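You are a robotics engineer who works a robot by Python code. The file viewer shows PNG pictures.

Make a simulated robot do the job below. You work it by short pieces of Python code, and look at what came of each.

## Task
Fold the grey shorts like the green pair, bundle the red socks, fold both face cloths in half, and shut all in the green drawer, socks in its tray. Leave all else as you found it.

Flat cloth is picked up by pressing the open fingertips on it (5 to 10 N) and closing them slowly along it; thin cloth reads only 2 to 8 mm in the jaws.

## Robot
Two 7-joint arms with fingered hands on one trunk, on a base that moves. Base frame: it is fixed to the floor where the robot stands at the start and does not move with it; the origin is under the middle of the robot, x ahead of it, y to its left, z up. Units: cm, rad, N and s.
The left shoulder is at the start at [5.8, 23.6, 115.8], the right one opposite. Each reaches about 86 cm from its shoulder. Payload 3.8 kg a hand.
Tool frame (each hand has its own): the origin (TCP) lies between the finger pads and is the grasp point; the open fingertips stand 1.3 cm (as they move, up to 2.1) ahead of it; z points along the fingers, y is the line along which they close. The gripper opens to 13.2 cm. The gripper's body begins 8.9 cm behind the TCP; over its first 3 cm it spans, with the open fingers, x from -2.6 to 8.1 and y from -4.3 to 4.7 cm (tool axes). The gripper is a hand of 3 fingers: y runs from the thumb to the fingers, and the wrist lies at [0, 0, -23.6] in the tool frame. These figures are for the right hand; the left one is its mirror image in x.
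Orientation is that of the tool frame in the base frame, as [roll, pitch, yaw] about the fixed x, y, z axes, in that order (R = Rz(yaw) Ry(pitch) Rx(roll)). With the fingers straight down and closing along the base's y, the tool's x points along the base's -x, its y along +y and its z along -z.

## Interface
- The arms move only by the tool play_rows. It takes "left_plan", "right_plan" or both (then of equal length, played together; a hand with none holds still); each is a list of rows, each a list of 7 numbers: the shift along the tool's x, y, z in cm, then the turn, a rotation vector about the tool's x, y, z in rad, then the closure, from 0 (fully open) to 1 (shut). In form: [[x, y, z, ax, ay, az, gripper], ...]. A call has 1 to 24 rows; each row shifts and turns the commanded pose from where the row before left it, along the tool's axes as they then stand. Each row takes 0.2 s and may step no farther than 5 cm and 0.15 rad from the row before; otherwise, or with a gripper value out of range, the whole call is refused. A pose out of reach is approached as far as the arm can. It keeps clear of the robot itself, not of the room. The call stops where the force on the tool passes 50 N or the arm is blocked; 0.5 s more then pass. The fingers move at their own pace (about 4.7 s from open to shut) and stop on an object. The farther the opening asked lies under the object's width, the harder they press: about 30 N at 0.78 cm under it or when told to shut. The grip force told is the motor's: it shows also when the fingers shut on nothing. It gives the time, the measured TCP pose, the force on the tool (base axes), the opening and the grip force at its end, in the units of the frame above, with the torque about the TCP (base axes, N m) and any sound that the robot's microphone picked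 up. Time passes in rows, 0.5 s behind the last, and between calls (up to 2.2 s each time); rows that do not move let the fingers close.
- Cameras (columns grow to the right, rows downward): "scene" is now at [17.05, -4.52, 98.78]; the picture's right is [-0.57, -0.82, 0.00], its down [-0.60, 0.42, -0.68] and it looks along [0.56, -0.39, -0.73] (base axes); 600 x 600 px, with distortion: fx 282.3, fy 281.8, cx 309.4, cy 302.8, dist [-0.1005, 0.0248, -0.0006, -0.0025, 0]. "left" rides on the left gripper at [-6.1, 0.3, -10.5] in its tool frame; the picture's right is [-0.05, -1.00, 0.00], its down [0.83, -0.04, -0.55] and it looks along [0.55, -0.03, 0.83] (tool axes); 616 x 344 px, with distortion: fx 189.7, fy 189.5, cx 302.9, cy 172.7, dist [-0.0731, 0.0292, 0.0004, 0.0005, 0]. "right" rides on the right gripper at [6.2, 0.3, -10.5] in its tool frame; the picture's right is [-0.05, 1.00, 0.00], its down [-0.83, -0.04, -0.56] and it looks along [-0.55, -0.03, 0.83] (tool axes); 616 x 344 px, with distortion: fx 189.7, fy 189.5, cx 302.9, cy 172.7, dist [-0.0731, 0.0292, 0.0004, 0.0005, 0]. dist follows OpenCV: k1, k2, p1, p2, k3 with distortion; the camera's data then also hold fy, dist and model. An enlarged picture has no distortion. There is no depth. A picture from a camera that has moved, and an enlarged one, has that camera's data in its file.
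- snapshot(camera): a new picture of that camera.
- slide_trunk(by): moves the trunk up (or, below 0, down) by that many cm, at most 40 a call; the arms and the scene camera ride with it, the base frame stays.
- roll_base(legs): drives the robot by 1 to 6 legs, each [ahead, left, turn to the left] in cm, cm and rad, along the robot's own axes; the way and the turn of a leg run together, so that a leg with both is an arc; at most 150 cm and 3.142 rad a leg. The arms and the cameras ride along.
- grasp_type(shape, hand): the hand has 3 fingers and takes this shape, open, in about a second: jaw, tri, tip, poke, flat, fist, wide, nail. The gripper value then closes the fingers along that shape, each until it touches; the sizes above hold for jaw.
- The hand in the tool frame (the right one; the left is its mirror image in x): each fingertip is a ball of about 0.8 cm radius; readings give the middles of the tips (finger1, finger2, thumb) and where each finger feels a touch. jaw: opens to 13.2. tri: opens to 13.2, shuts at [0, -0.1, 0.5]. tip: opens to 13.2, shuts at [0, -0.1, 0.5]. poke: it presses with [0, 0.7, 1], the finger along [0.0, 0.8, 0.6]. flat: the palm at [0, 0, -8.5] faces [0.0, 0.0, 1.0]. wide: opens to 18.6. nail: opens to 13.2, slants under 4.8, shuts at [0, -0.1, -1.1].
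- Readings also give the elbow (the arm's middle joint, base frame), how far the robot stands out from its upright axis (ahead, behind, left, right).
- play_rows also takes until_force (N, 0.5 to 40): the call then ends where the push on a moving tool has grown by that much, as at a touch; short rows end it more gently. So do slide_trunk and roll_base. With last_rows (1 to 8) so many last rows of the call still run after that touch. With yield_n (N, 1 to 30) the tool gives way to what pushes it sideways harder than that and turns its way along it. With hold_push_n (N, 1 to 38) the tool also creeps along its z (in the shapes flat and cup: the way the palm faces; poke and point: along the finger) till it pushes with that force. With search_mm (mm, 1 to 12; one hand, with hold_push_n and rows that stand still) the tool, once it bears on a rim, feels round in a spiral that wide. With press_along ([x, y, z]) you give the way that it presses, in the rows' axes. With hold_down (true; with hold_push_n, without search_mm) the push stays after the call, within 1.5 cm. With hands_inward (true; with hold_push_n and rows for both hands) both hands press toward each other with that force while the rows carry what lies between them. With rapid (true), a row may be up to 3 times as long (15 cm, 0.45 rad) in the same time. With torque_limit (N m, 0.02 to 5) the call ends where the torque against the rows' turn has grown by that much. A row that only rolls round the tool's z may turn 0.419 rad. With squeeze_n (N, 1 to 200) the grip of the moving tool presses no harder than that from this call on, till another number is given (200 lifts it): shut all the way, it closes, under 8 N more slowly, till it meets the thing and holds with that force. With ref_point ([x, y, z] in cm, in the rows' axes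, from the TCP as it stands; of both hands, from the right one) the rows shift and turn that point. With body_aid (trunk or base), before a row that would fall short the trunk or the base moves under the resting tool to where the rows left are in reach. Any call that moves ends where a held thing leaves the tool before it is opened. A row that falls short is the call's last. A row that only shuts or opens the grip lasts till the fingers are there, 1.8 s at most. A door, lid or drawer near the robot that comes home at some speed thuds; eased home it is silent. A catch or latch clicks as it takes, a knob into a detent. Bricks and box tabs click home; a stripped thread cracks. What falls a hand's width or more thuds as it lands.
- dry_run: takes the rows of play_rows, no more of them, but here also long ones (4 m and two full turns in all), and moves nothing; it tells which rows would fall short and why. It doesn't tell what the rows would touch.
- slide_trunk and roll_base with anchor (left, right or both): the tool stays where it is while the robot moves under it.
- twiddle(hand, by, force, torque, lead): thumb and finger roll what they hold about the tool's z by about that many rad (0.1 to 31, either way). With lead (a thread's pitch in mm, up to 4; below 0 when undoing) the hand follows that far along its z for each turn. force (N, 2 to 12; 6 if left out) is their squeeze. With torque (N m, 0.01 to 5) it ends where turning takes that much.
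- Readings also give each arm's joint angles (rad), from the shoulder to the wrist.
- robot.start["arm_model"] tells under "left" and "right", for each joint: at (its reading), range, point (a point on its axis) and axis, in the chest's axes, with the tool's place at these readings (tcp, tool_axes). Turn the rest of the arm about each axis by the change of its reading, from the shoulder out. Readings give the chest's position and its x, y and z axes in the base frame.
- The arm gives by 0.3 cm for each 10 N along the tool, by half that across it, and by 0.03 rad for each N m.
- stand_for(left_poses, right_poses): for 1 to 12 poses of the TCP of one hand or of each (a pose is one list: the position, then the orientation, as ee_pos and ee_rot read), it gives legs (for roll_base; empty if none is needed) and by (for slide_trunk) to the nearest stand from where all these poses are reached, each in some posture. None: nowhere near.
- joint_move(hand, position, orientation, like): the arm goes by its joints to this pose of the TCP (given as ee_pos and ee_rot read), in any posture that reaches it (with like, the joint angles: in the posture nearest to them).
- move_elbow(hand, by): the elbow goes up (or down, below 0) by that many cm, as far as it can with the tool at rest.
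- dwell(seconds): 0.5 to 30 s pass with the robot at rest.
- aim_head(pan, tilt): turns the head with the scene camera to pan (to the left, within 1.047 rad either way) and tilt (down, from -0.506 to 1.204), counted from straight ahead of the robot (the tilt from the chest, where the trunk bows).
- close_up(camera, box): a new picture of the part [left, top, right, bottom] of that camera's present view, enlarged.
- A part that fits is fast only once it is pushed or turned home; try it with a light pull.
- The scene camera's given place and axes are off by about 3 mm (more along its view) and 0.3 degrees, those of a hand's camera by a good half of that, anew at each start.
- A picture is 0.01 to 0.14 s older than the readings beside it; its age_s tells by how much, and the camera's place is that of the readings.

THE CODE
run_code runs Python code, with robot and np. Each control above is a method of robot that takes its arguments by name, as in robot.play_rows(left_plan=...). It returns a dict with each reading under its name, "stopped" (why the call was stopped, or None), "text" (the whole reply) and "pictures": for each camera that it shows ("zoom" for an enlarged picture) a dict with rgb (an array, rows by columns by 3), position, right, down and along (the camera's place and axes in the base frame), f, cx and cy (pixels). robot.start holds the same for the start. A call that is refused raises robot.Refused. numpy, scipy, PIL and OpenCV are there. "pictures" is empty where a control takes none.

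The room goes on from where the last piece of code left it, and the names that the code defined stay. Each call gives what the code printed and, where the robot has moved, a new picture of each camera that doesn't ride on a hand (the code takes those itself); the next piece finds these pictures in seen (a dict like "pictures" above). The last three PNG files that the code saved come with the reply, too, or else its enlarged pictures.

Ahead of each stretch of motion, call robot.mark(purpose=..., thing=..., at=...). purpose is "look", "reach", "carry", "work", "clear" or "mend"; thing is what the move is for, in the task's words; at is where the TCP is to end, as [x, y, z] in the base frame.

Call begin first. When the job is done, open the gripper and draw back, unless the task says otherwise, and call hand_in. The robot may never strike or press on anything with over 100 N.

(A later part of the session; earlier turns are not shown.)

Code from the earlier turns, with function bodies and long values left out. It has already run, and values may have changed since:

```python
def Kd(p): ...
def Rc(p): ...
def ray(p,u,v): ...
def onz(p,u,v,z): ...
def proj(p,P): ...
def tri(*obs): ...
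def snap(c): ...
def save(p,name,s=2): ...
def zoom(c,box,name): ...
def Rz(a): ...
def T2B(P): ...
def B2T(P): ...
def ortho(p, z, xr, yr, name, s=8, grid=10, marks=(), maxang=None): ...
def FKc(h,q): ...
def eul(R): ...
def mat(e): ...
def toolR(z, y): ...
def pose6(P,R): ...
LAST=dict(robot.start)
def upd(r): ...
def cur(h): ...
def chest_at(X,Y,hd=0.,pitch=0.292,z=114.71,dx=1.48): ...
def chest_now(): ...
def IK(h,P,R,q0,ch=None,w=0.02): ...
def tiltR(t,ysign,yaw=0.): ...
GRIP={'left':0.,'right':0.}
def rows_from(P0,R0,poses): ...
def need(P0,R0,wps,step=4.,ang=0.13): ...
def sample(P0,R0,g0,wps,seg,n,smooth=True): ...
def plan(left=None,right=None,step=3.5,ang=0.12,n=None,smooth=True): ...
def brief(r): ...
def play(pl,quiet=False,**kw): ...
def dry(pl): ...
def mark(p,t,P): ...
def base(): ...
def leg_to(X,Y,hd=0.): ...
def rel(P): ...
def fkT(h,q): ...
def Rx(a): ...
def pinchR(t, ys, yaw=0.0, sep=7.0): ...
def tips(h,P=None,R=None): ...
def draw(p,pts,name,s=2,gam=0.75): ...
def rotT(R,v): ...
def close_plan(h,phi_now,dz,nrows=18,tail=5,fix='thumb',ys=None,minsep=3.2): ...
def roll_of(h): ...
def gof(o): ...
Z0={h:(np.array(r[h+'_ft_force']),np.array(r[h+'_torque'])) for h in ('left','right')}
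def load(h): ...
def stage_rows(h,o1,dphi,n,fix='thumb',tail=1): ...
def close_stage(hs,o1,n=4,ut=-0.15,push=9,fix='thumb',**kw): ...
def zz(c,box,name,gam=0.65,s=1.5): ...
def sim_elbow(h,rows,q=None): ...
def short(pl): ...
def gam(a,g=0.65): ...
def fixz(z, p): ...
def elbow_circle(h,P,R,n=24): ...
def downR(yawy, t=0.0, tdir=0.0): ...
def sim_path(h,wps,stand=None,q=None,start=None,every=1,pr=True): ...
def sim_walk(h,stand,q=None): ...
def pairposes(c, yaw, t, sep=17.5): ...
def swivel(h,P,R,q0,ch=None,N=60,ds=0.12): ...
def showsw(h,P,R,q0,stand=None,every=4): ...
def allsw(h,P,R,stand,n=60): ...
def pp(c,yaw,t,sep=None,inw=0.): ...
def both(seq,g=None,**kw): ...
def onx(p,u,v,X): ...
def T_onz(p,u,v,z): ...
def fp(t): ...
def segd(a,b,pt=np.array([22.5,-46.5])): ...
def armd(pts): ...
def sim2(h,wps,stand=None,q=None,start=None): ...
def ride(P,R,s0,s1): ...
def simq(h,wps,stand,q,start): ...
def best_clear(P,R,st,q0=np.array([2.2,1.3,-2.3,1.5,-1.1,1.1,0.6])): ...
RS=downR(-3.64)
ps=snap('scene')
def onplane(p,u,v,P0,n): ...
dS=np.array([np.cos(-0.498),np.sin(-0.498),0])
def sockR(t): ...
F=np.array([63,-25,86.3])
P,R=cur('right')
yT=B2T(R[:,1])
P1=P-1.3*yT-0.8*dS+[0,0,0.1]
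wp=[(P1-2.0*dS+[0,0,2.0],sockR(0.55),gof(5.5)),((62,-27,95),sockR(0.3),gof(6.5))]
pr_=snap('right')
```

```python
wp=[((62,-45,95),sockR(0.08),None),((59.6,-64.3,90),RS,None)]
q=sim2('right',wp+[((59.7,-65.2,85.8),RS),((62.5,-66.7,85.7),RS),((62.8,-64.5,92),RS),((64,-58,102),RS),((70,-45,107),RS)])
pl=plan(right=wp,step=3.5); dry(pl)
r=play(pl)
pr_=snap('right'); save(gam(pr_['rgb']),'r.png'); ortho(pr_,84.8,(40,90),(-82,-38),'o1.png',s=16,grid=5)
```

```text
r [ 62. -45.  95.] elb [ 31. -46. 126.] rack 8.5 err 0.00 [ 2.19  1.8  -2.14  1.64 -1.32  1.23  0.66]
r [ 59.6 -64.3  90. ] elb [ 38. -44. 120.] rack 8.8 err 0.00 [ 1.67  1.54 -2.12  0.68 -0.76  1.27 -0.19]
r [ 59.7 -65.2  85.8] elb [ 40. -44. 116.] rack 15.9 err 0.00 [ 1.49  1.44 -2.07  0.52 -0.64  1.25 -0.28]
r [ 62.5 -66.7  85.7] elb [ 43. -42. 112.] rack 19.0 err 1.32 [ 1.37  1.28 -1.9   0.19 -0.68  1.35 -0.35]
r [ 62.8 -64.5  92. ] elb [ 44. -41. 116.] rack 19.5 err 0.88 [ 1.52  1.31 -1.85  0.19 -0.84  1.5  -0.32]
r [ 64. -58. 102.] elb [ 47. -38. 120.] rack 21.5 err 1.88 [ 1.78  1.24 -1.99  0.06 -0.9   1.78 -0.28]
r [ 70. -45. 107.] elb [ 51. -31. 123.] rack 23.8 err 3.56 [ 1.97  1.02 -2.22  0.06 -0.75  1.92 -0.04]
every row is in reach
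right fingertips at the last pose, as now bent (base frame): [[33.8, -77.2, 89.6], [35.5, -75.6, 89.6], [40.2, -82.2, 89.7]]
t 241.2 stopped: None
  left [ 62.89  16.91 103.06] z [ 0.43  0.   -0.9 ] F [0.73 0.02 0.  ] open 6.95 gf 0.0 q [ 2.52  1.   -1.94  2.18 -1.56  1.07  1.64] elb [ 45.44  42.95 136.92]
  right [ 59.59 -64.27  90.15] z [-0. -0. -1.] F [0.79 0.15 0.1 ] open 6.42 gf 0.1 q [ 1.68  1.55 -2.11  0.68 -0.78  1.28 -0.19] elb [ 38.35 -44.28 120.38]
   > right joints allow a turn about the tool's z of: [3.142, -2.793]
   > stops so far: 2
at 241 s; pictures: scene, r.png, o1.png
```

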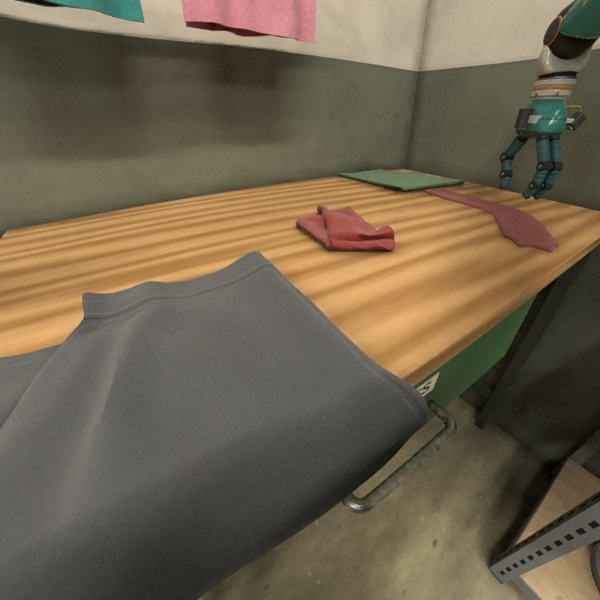

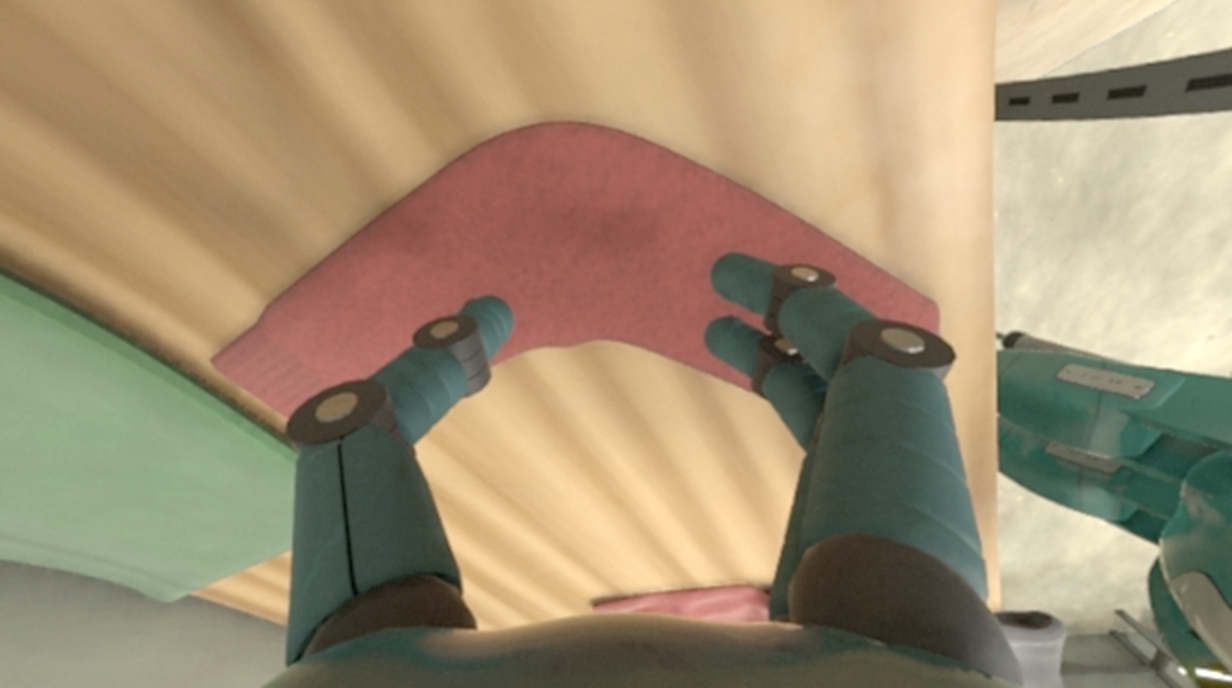

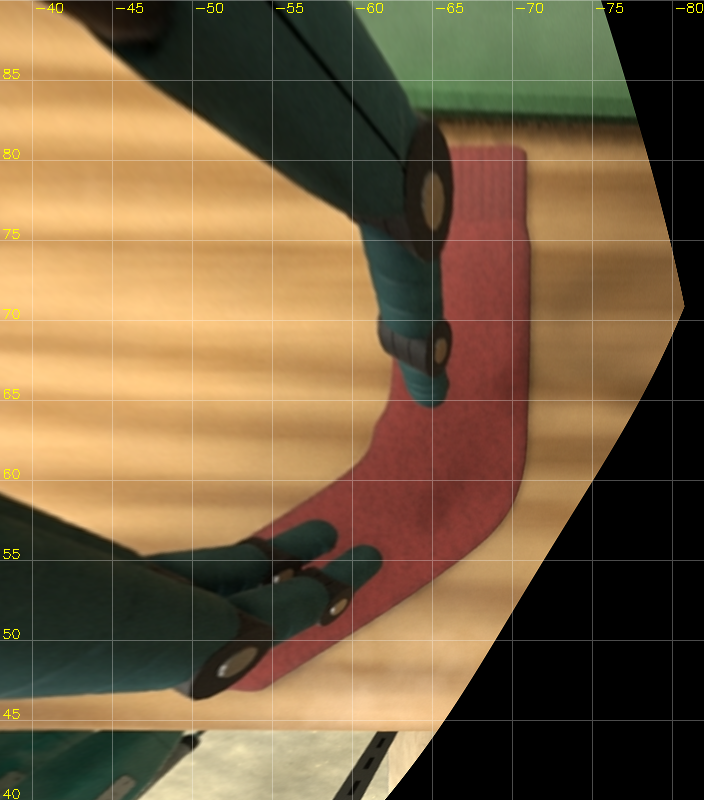

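```python
Z0['right']=(np.array(LAST['right_ft_force']),np.array(LAST['right_torque']))
r=play(plan(right=[((59.6,-64.8,88),RS,None),((59.6,-64.8,86.6),RS,None)],n=4),quiet=True)
mark('work','red socks',(59.6,-64.8,85.8))
g=GRIP['right']
rows=[[0,0,0.35,0,0,0,g],[0,0,0.2,0,0,0,g]]+[[0,0,0,0,0,0,g]]*4
r=play({'right_plan':rows},hold_push_n=8); print(load('right'))
r=close_stage(['right'],4.0,n=5,push=8,fix='mid')
pr_=snap('right'); save(gam(pr_['rgb']),'r.png')
```

```text
t 243.7 stopped: None
  left [ 62.85  16.97 103.02] z [ 0.43  0.   -0.9 ] F [ 0.66 -0.1  -0.3 ] open 6.95 gf 0.0 q [ 2.52  1.   -1.94  2.18 -1.56  1.07  1.64] elb [ 45.44  42.95 136.92]
  right [ 59.63 -64.83  85.76] z [-0.   -0.01 -1.  ] F [ 0.21 -0.67  7.2 ] open 6.42 gf 0.0 q [ 1.51  1.47 -2.06  0.58 -0.68  1.23 -0.24] elb [ 39.72 -43.85 117.09]
   > left_mean force: [0.44, -0.26, -0.19]
   > right_mean force: [0.01, -0.57, 9.07]
   > right joints allow a turn about the tool's z of: [3.316, -2.793]
   > stops so far: 2
(np.float64(7.1000000000000005), np.float64(-0.05272872561781155), np.float64(8.119617110142746))
right o 2.39 gf 1.3 load [ 9.   -0.32  3.45] roll -0.004 P [ 59.6  -64.82  85.69] q4 0.579 None
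at 247 s; pictures: scene, r.png
```

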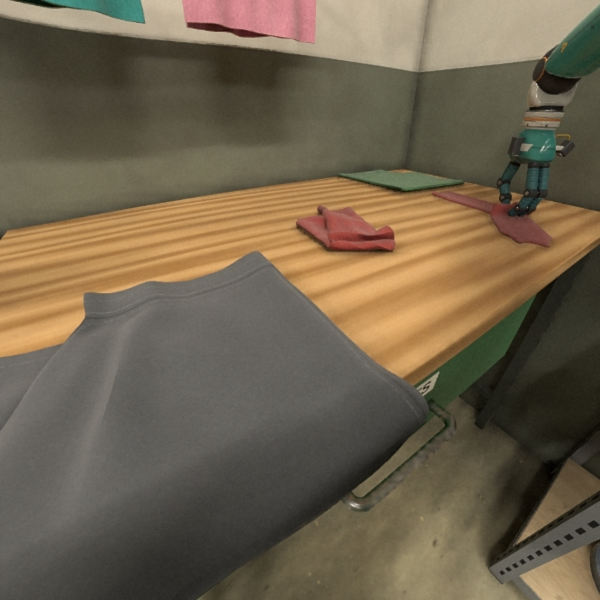

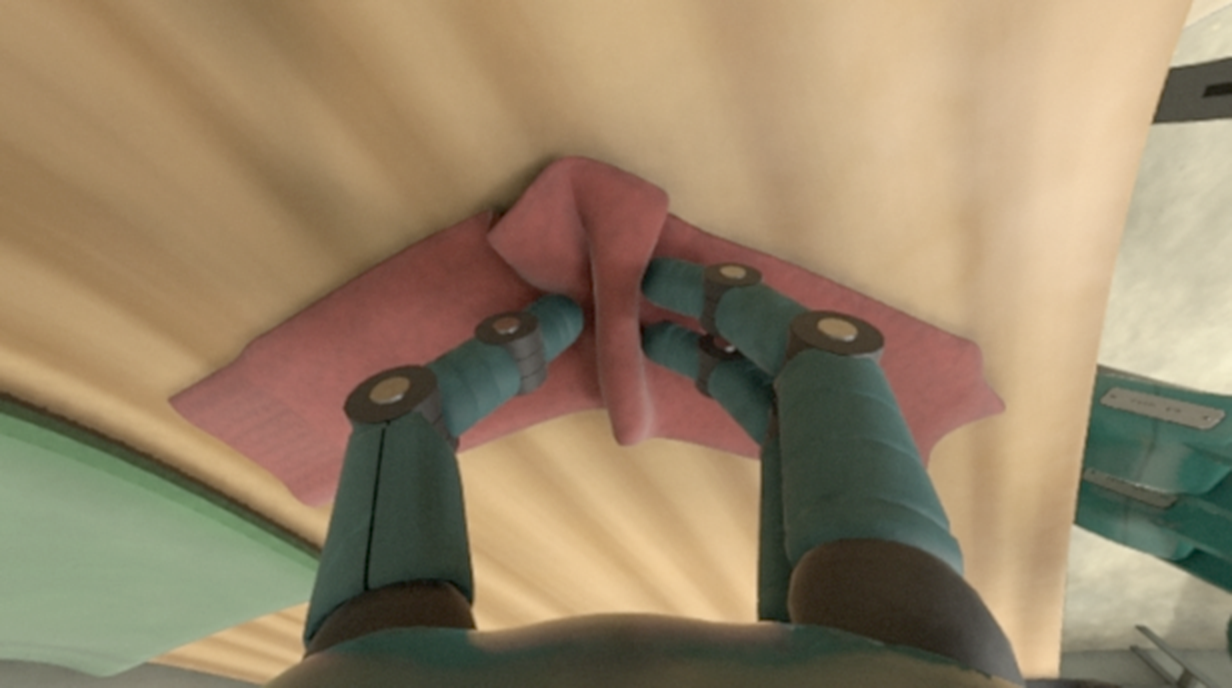

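```python
GRIP['right']=gof(2.4)
r=play({'right_plan':[[0,0,0,0,0,0,1.0]]*4},hold_push_n=7,squeeze_n=14)
pr_=snap('right'); save(gam(pr_['rgb']),'r0.png')
P,R=cur('right')
wp=[(P+[0,0.5,6],RS,None),(P+[0.3,4,14],RS,None),((63,-52,106),sockR(0.05),None),((74,-39,106.5),sockR(0.18),None)]
q=sim2('right',wp)
pl=plan(right=wp,step=2.5); dry(pl)
if r['right_opening']>0.5 and r['right_grip_force']>8:
    r=play(pl)
    pr_=snap('right'); save(gam(pr_['rgb']),'r.png')
```

```text
t 248.2 stopped: None
  left [ 62.84  17.   103.07] z [ 0.43  0.   -0.9 ] F [ 0.53 -0.36  0.  ] open 6.95 gf 0.0 q [ 2.52  1.   -1.94  2.18 -1.56  1.07  1.64] elb [ 45.44  42.95 136.92]
  right [ 59.54 -64.82  85.54] z [-0.   -0.01 -1.  ] F [-0.84  0.68  8.2 ] open 1.37 gf 13.9 q [ 1.5   1.47 -2.06  0.58 -0.67  1.22 -0.24] elb [ 39.7  -43.83 117.  ]
   > left_mean force: [0.51, -0.42, 0.06]
   > right_mean force: [-0.29, 0.55, 5.06]
   > right joints allow a turn about the tool's z of: [3.316, -2.793]
   > stops so far: 2
r [ 59.54 -64.32  91.54] elb [ 38. -44. 121.] rack 15.0 err 0.00 [ 1.69  1.56 -2.09  0.67 -0.8   1.31 -0.19]
r [ 59.84 -60.82  99.54] elb [ 35. -45. 125.] rack 12.1 err 0.00 [ 2.02  1.69 -2.08  0.89 -1.07  1.46  0.01]
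r [ 63. -52. 106.] elb [ 33. -45. 127.] rack 10.5 err 0.00 [ 2.26  1.74 -2.    1.21 -1.25  1.57  0.36]
r [ 74.  -39.  106.5] elb [ 41. -40. 129.] rack 11.6 err 0.00 [ 2.25  1.46 -1.96  1.28 -1.24  1.4   0.7 ]
every row is in reach
right fingertips at the last pose, as now bent (base frame): [[57.3, -59.8, 105.8], [59.0, -58.1, 105.8], [59.4, -60.3, 106.3]]
t 252.4 stopped: None
  left [ 62.87  16.93 103.06] z [ 0.43  0.01 -0.9 ] F [ 0.57  0.18 -0.2 ] open 6.95 gf 0.0 q [ 2.52  1.   -1.94  2.18 -1.56  1.07  1.64] elb [ 45.44  42.96 137.01]
  right [ 74.03 -39.08 106.25] z [ 0.16 -0.09 -0.98] F [ 0.25 -0.13  0.  ] open 0.68 gf 13.8 q [ 2.26  1.46 -1.99  1.29 -1.24  1.39  0.7 ] elb [ 40.44 -39.95 129.4 ]
   > right joints allow a turn about the tool's z of: [2.269, -3.665]
   > stops so far: 2
at 253 s; pictures: scene, r0.png, r.png
```

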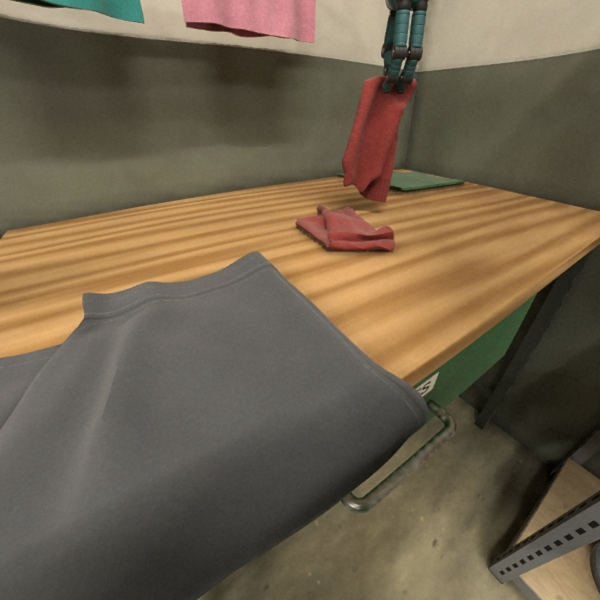

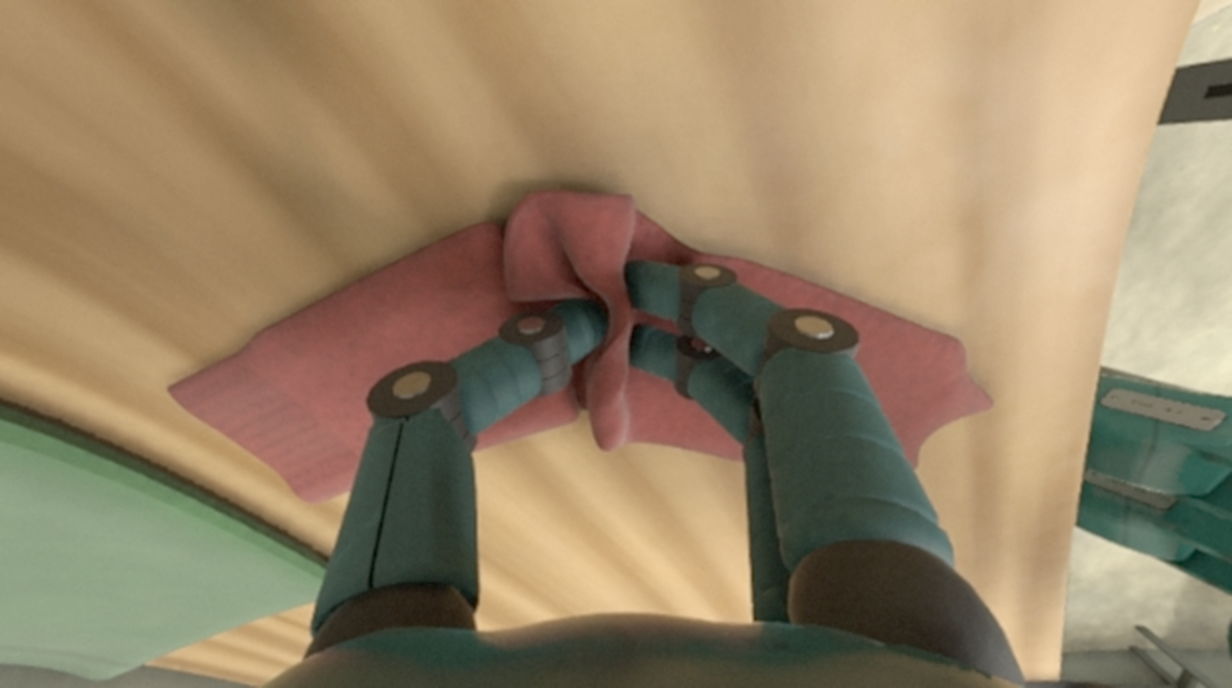

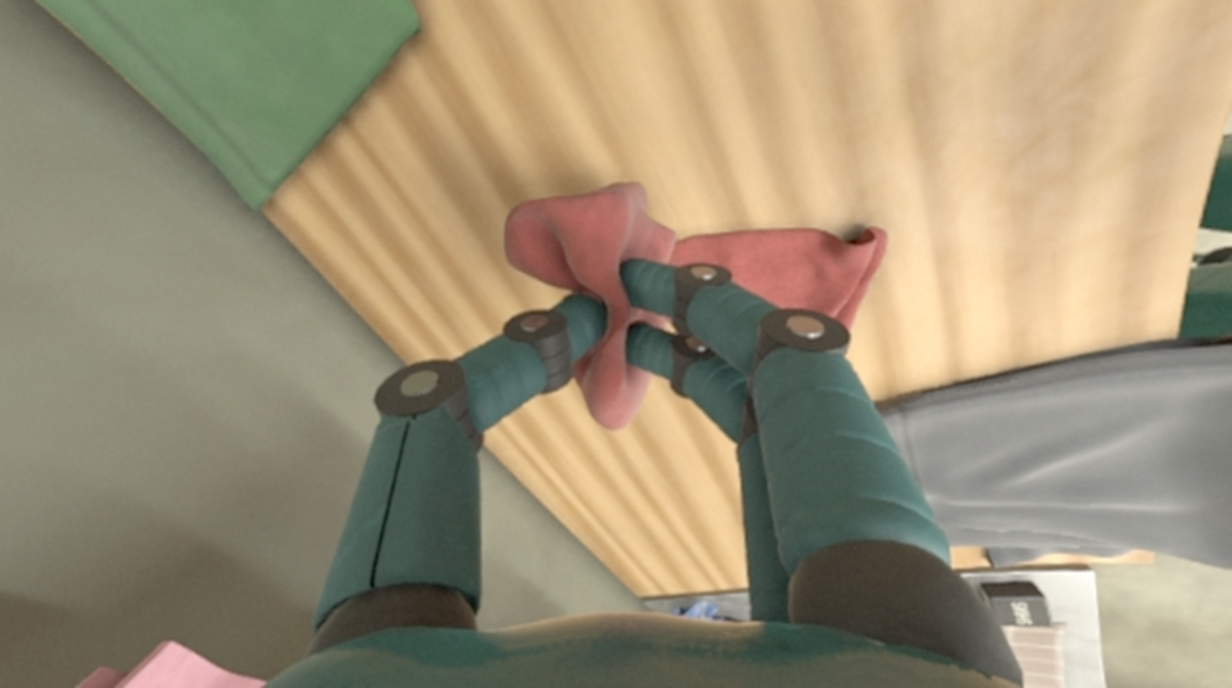

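```python
ps=snap('scene'); P,R=cur('right')
for uv in [(344,182),(367,197),(386,202),(365,80),(415,82)]: print(uv,onplane(ps,*uv,P,dS))
F2=np.array([63.2,-25.3,88.2])
wp=[(F2+18.2*dS+[0,0,17.3],sockR(0.25),None),(F2+14.5*dS+[0,0,13.6],sockR(0.35),None),(F2+6.5*dS+[0,0,5.6],sockR(0.5),None),(F2,sockR(0.6),None)]
mark('work','red socks',F2)
r=play(plan(right=wp,step=2.0))
pr_=snap('right'); save(gam(pr_['rgb']),'r.png'); z=zz('scene',[250,150,470,310],'z1.png',0.6,1.5)
```

```text
(344, 182) [ 77.25 -33.14  90.41]
(367, 197) [ 75.03 -37.24  87.62]
(386, 202) [ 73.15 -40.7   86.64]
(365, 80) [ 76.03 -35.4  106.36]
(415, 82) [ 71.99 -42.82 106.43]
t 258.6 stopped: None
  left [ 62.89  16.93 103.05] z [ 0.43  0.   -0.9 ] F [ 0.66 -0.42  0.  ] open 6.95 gf 0.1 q [ 2.51  1.   -1.94  2.18 -1.56  1.06  1.64] elb [ 45.44  42.96 137.01]
  right [ 63.09 -25.3   88.21] z [ 0.49 -0.27 -0.83] F [ 0.5  -0.26  0.3 ] open 0.65 gf 14.0 q [ 2.    1.45 -2.11  2.35 -2.36  1.18  2.08] elb [ 41.39 -41.23 124.99]
   > right joints allow a turn about the tool's z of: [1.047, -5.236]
   > stops so far: 2
at 259 s; pictures: scene, r.png, z1.png
```

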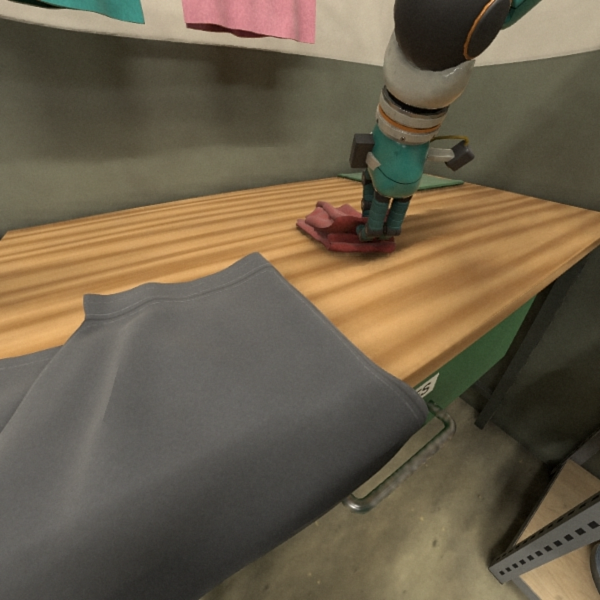

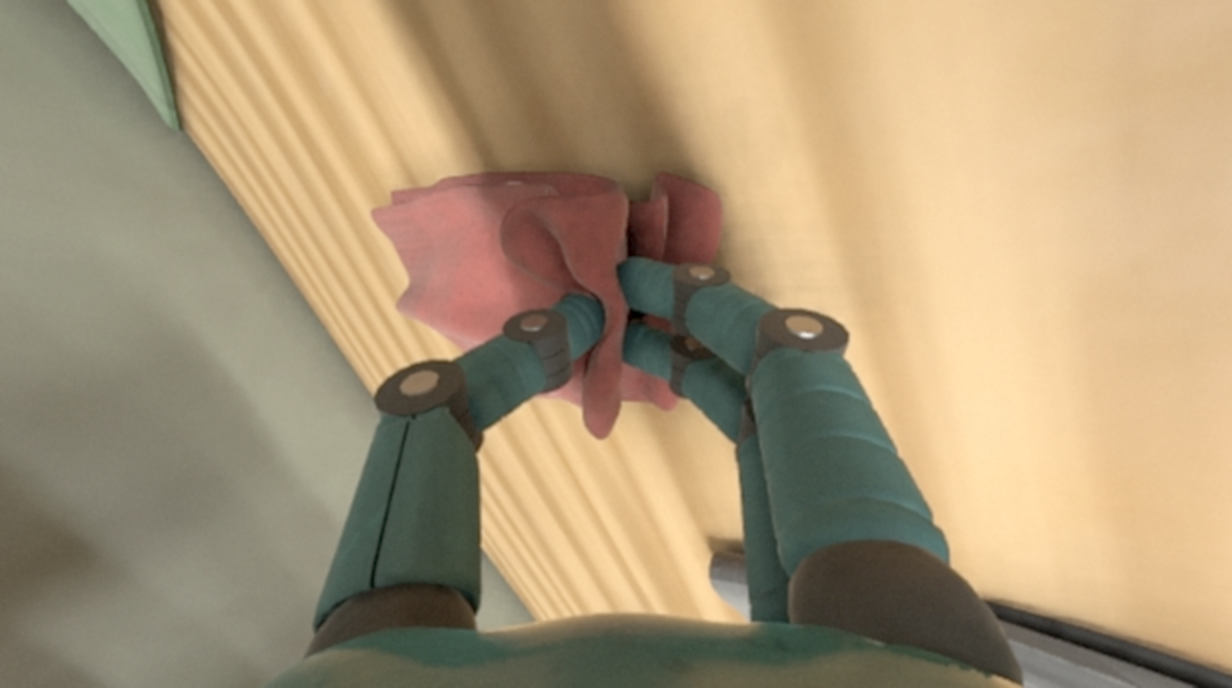

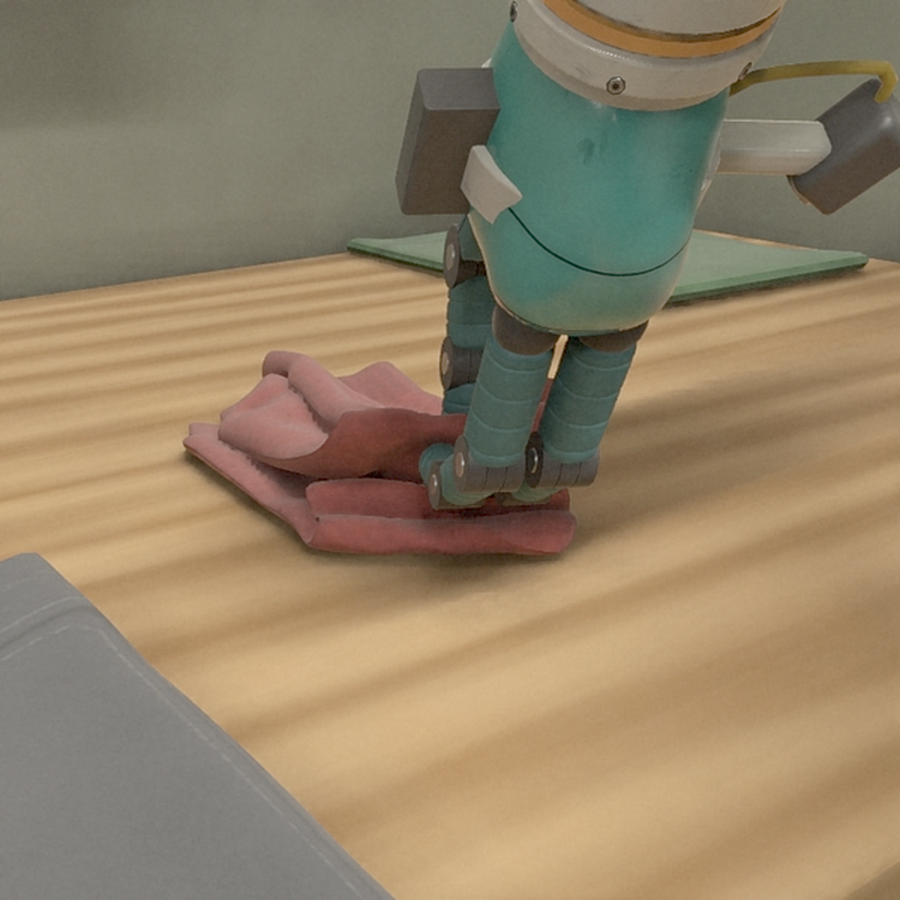

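```python
mark('clear','red socks',(68,-27,94))
P,R=cur('right'); yT=B2T(R[:,1]); zT=B2T(R[:,2])
P1=P-1.3*yT-0.8*dS+[0,0,0.2]
r=play(plan(right=[(P1,R,gof(3.5))],n=5,smooth=False),quiet=True)
RB=downR(-np.pi-0.3)
wp=[(P1-1.8*dS+[0,0,2.0],sockR(0.5),gof(5.5)),((64,-25.5,94),sockR(0.25),gof(7.5)),((70.5,-27,93.5),RB,gof(9))]
r=play(plan(right=wp,step=2.3))
pr_=snap('right'); save(gam(pr_['rgb']),'r.png'); ortho(pr_,85.8,(50,95),(-45,-10),'o1.png',s=16,grid=5); z=zz('scene',[250,150,470,310],'z1.png',0.6,1.2)
```

```text
t 262.0 stopped: None
  left [ 62.89  16.93 103.05] z [ 0.43  0.01 -0.9 ] F [ 0.57 -0.13  0.1 ] open 6.95 gf 0.0 q [ 2.51  1.   -1.94  2.18 -1.56  1.06  1.64] elb [ 45.44  42.96 137.01]
  right [ 70.58 -26.97  93.47] z [ 0.  0. -1.] F [ 0.25 -0.13  0.2 ] open 8.85 gf 0.0 q [ 2.06  1.33 -1.97  1.55 -1.19  1.22  0.8 ] elb [ 44.45 -38.26 126.39]
   > right joints allow a turn about the tool's z of: [2.269, -3.84]
   > stops so far: 2
at 262 s; pictures: scene, r.png, o1.png, z1.png
```

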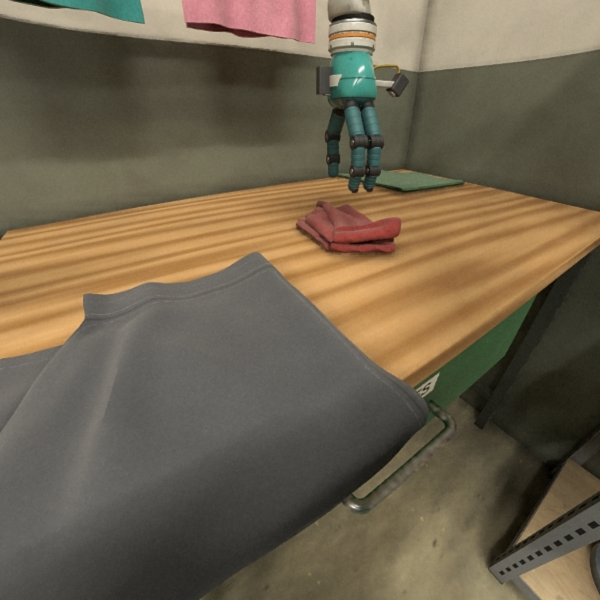

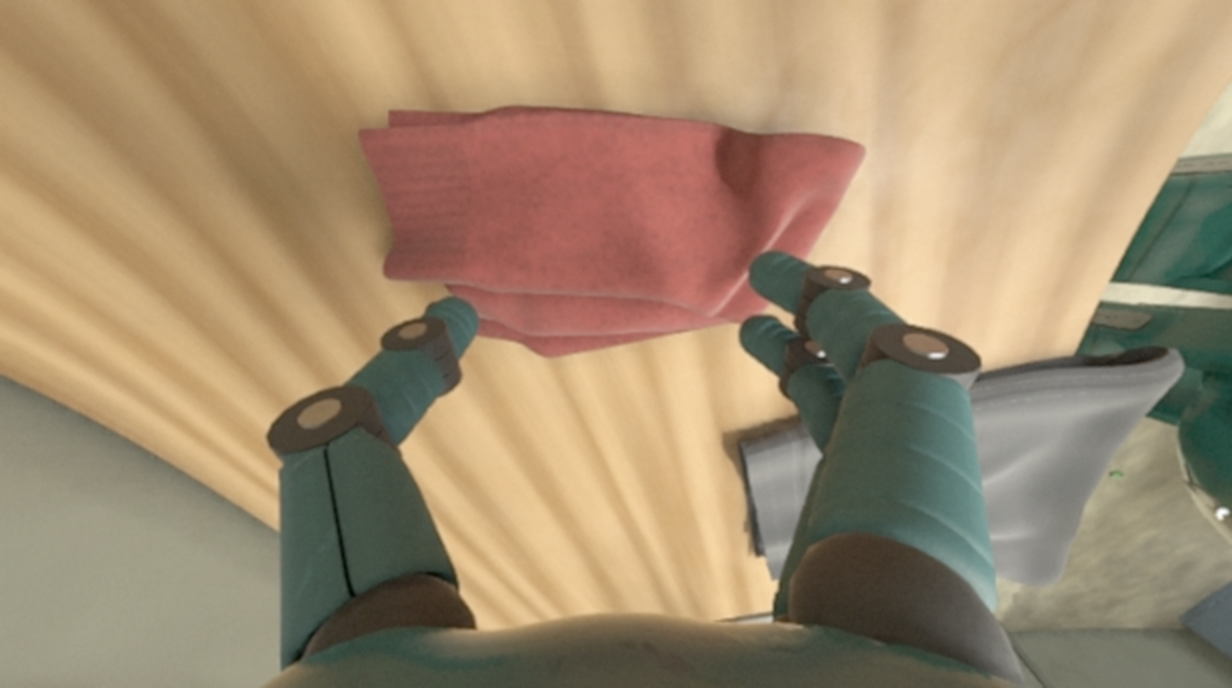

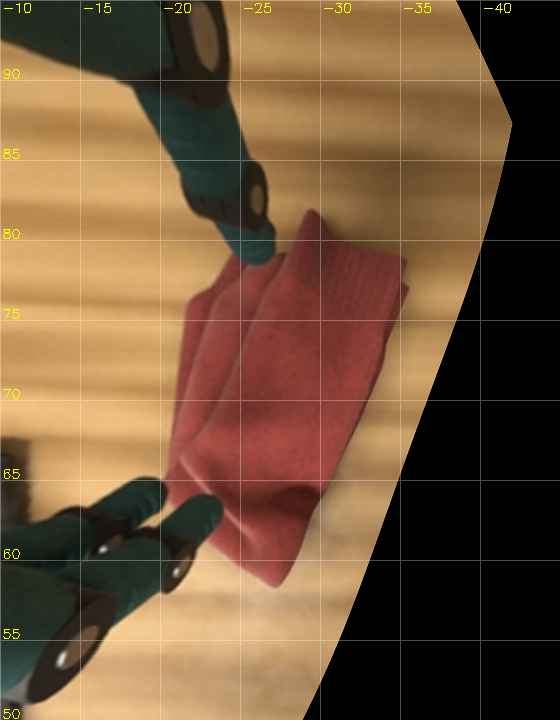

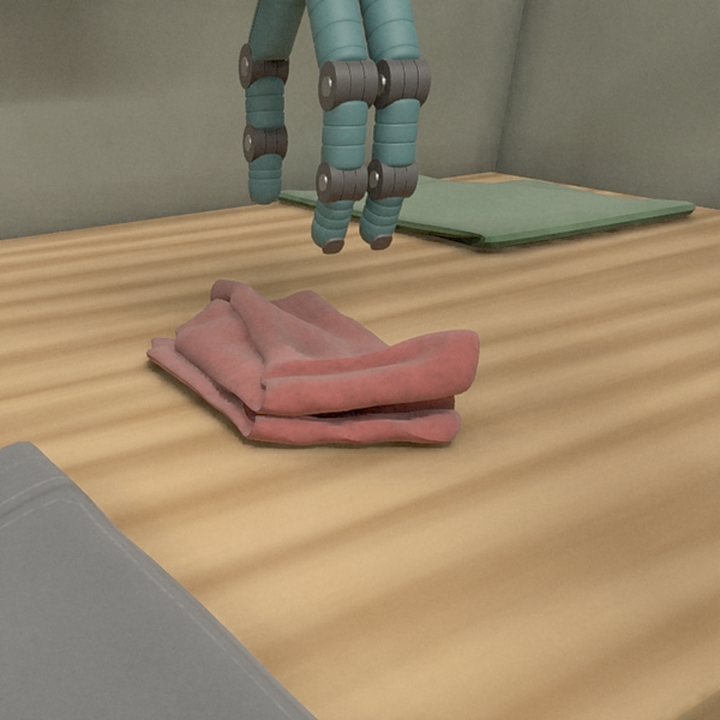

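```python
def dirR(a,t): return downR(-np.pi+a,t,a)
for a in (-0.3,0,0.3,0.6):
    print(a)
    d=np.array([np.cos(a),np.sin(a),0]); Fb=np.array([68.5,-24,88.3])
    q=sim2('right',[((73,-28,86.5),RB),((74,-27,94),dirR((a-0.3)/2,0.3)),(Fb+5*d+[0,0,4],dirR(a,0.8)),(Fb,dirR(a,1.0))])
```

```text
-0.3
r [ 73.  -28.   86.5] elb [ 47. -37. 123.] rack 22.4 err 0.00 [ 1.91  1.22 -1.98  1.39 -1.18  1.1   0.72]
r [ 74. -27.  94.] elb [ 43. -39. 127.] rack 20.6 err 0.00 [ 2.11  1.38 -2.01  1.72 -1.52  1.01  1.06]
r [ 73.28 -25.48  92.3 ] elb [ 42. -41. 125.] rack 18.9 err 0.00 [ 1.96  1.44 -2.    2.15 -2.51  1.05  1.87]
r [ 68.5 -24.   88.3] elb [ 49. -32. 127.] rack 18.6 err 1.42 [ 2.16  1.07 -2.54  2.29 -2.83  1.29  2.55]
0
r [ 73.  -28.   86.5] elb [ 47. -37. 123.] rack 22.4 err 0.00 [ 1.91  1.22 -1.98  1.39 -1.18  1.1   0.72]
r [ 74. -27.  94.] elb [ 43. -40. 127.] rack 20.0 err 0.00 [ 2.09  1.4  -1.98  1.72 -1.5   0.98  0.87]
r [ 73.5 -24.   92.3] elb [ 39. -43. 124.] rack 16.0 err 0.00 [ 1.87  1.55 -1.92  2.14 -2.55  0.78  1.57]
r [ 68.5 -24.   88.3] elb [ 25. -38.  90.] rack 8.7 err 0.23 [ 0.24  0.75 -0.01  2.28 -2.83  1.16  0.58]
0.3
r [ 73.  -28.   86.5] elb [ 47. -37. 123.] rack 22.4 err 0.00 [ 1.91  1.22 -1.98  1.39 -1.18  1.1   0.72]
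r [ 74. -27.  94.] elb [ 42. -40. 126.] rack 19.4 err 0.00 [ 2.07  1.43 -1.96  1.71 -1.46  0.96  0.68]
r [ 73.28 -22.52  92.3 ] elb [ 37. -44. 123.] rack 14.0 err 0.00 [ 1.8   1.62 -1.87  2.09 -2.4   0.48  1.16]
r [ 68.5 -24.   88.3] elb [ 28. -48. 111.] rack 5.1 err 0.02 [ 0.36  1.52 -0.49  2.19 -2.83  0.52  1.17]
0.6
r [ 73.  -28.   86.5] elb [ 47. -37. 123.] rack 22.4 err 0.00 [ 1.91  1.22 -1.98  1.39 -1.18  1.1   0.72]
r [ 74. -27.  94.] elb [ 42. -41. 126.] rack 19.0 err 0.00 [ 2.04  1.44 -1.93  1.7  -1.41  0.94  0.48]
r [ 72.63 -21.18  92.3 ] elb [ 37. -44. 124.] rack 13.7 err 0.00 [ 1.85  1.63 -1.95  1.98 -1.68  0.25  0.24]
r [ 68.5 -24.   88.3] elb [ 30. -48. 117.] rack 7.0 err 0.02 [ 0.69  1.69 -0.92  2.03 -2.37  0.04  0.67]
at 262 s; pictures: none, as the robot has not moved
```

```python
Z0['right']=(np.array(LAST['right_ft_force']),np.array(LAST['right_torque']))
mark('work','red socks',(70.8,-26.8,86.7))
r=play(plan(right=[((70.8,-26.8,89.5),RB,None),((70.8,-26.8,87.6),RB,None)],n=5),quiet=True); print(load('right'))
g=GRIP['right']
rows=[[0,0,0.35,0,0,0,g],[0,0,0.2,0,0,0,g]]+[[0,0,0,0,0,0,g]]*4
r=play({'right_plan':rows},hold_push_n=9); print(load('right'))
r=close_stage(['right'],6.5,n=5,push=9)
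pr_=snap('right'); save(gam(pr_['rgb']),'r.png'); z=zz('scene',[250,150,470,310],'z1.png',0.6,1.2)
```

```text
(np.float64(-0.1), np.float64(2.0897838512767146), np.float64(10.579594799098363))
t 265.1 stopped: None
  left [ 62.84  16.95 103.01] z [ 0.43  0.   -0.9 ] F [ 0.79 -0.17  0.1 ] open 6.95 gf 0.1 q [ 2.52  1.   -1.94  2.18 -1.56  1.07  1.64] elb [ 45.45  42.96 136.89]
  right [ 70.75 -26.76  86.31] z [-0. -0. -1.] F [0.  0.  8.2] open 8.93 gf 0.2 q [ 1.95  1.26 -2.02  1.52 -1.22  1.06  0.81] elb [ 46.46 -37.31 123.61]
   > left_mean force: [0.63, -0.35, -0.03]
   > right_mean force: [-0.04, -0.25, 6.62]
   > right joints allow a turn about the tool's z of: [2.269, -3.84]
   > stops so far: 2
(np.float64(7.999999999999999), np.float64(0.5556020460084022), np.float64(10.810324536312816))
right o 6.61 gf 0.1 load [8.4  0.22 8.33] roll 0.006 P [ 72.05 -27.11  86.37] q4 1.445 None
at 267 s; pictures: scene, r.png, z1.png
```

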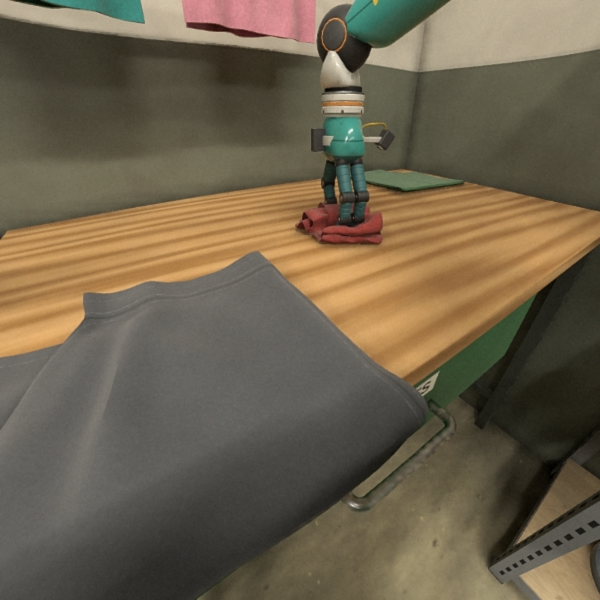

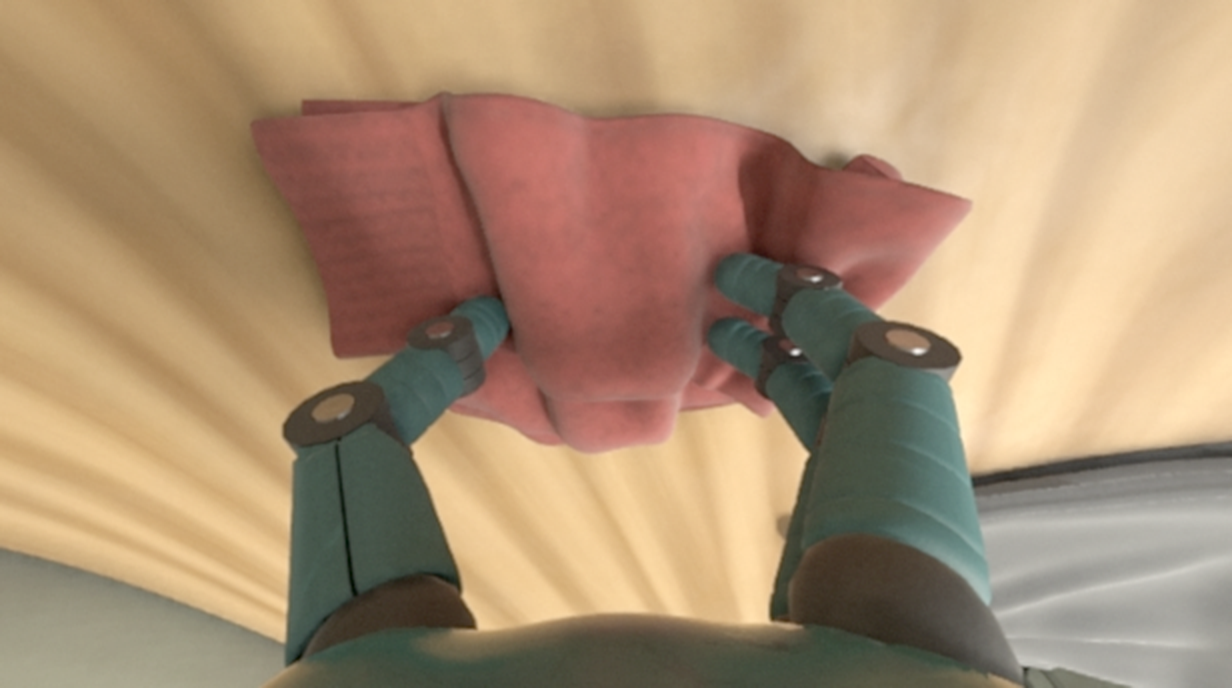

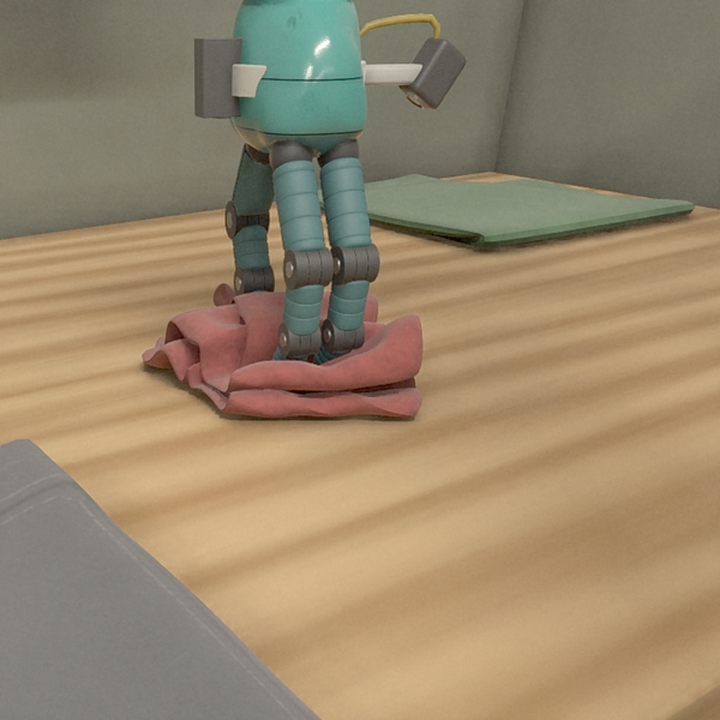

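```python
r=close_stage(['right'],4.0,n=5,push=9)
r=close_stage(['right'],2.0,n=4,push=8,squeeze_n=14)
r=play({'right_plan':[[0,0,0,0,0,0,1.0]]*3},hold_push_n=6,squeeze_n=14)
pr_=snap('right'); save(gam(pr_['rgb']),'r0.png')
P,R=cur('right'); dB=np.array([np.cos(-0.3),np.sin(-0.3),0])
wp=[(P+[0,0,3],RB,None),(P+[0.5,0.3,7],dirR(-0.3,0.3),None)]
r=play(plan(right=wp,step=1.4))
pr_=snap('right'); save(gam(pr_['rgb']),'r.png'); z=zz('scene',[250,110,470,290],'z1.png',0.6,1.2)
```

```text
right o 2.89 gf 2.3 load [8.   0.08 3.94] roll 0.025 P [ 73.12 -27.54  86.24] q4 1.353 None
right o 2.01 gf 6.3 load [8.1  0.01 3.11] roll 0.049 P [ 74.08 -27.77  86.27] q4 1.26 None
t 272.4 stopped: None
  left [ 62.84  16.97 103.09] z [ 0.43  0.   -0.9 ] F [0.38 0.12 0.2 ] open 6.95 gf 0.1 q [ 2.52  1.   -1.94  2.18 -1.56  1.07  1.64] elb [ 45.44  42.94 136.9 ]
  right [ 74.07 -27.79  86.31] z [-0.05  0.01 -1.  ] F [-0.28  0.23  6.5 ] open 1.86 gf 13.8 q [ 1.89  1.15 -1.96  1.26 -1.11  1.16  0.65] elb [ 48.72 -35.21 121.7 ]
   > left_mean force: [0.36, -0.12, 0.24]
   > right_mean force: [-0.41, 0.19, 7.3]
   > right joints allow a turn about the tool's z of: [2.443, -3.665]
   > stops so far: 2
t 274.2 stopped: None
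  left [ 62.88  16.93 103.08] z [ 0.43  0.   -0.9 ] F [ 0.76 -0.07  0.1 ] open 6.95 gf 0.1 q [ 2.52  1.   -1.94  2.18 -1.56  1.07  1.64] elb [ 45.44  42.94 136.9 ]
  right [ 74.57 -27.58  93.01] z [ 0.28 -0.09 -0.96] F [ 0.44 -0.39 -0.1 ] open 1.71 gf 14.3 q [ 2.09  1.36 -2.02  1.69 -1.51  0.99  1.03] elb [ 43.67 -38.83 126.72]
   > right joints allow a turn about the tool's z of: [1.92, -4.014]
   > stops so far: 2
at 275 s; pictures: scene, r0.png, r.png, z1.png
```

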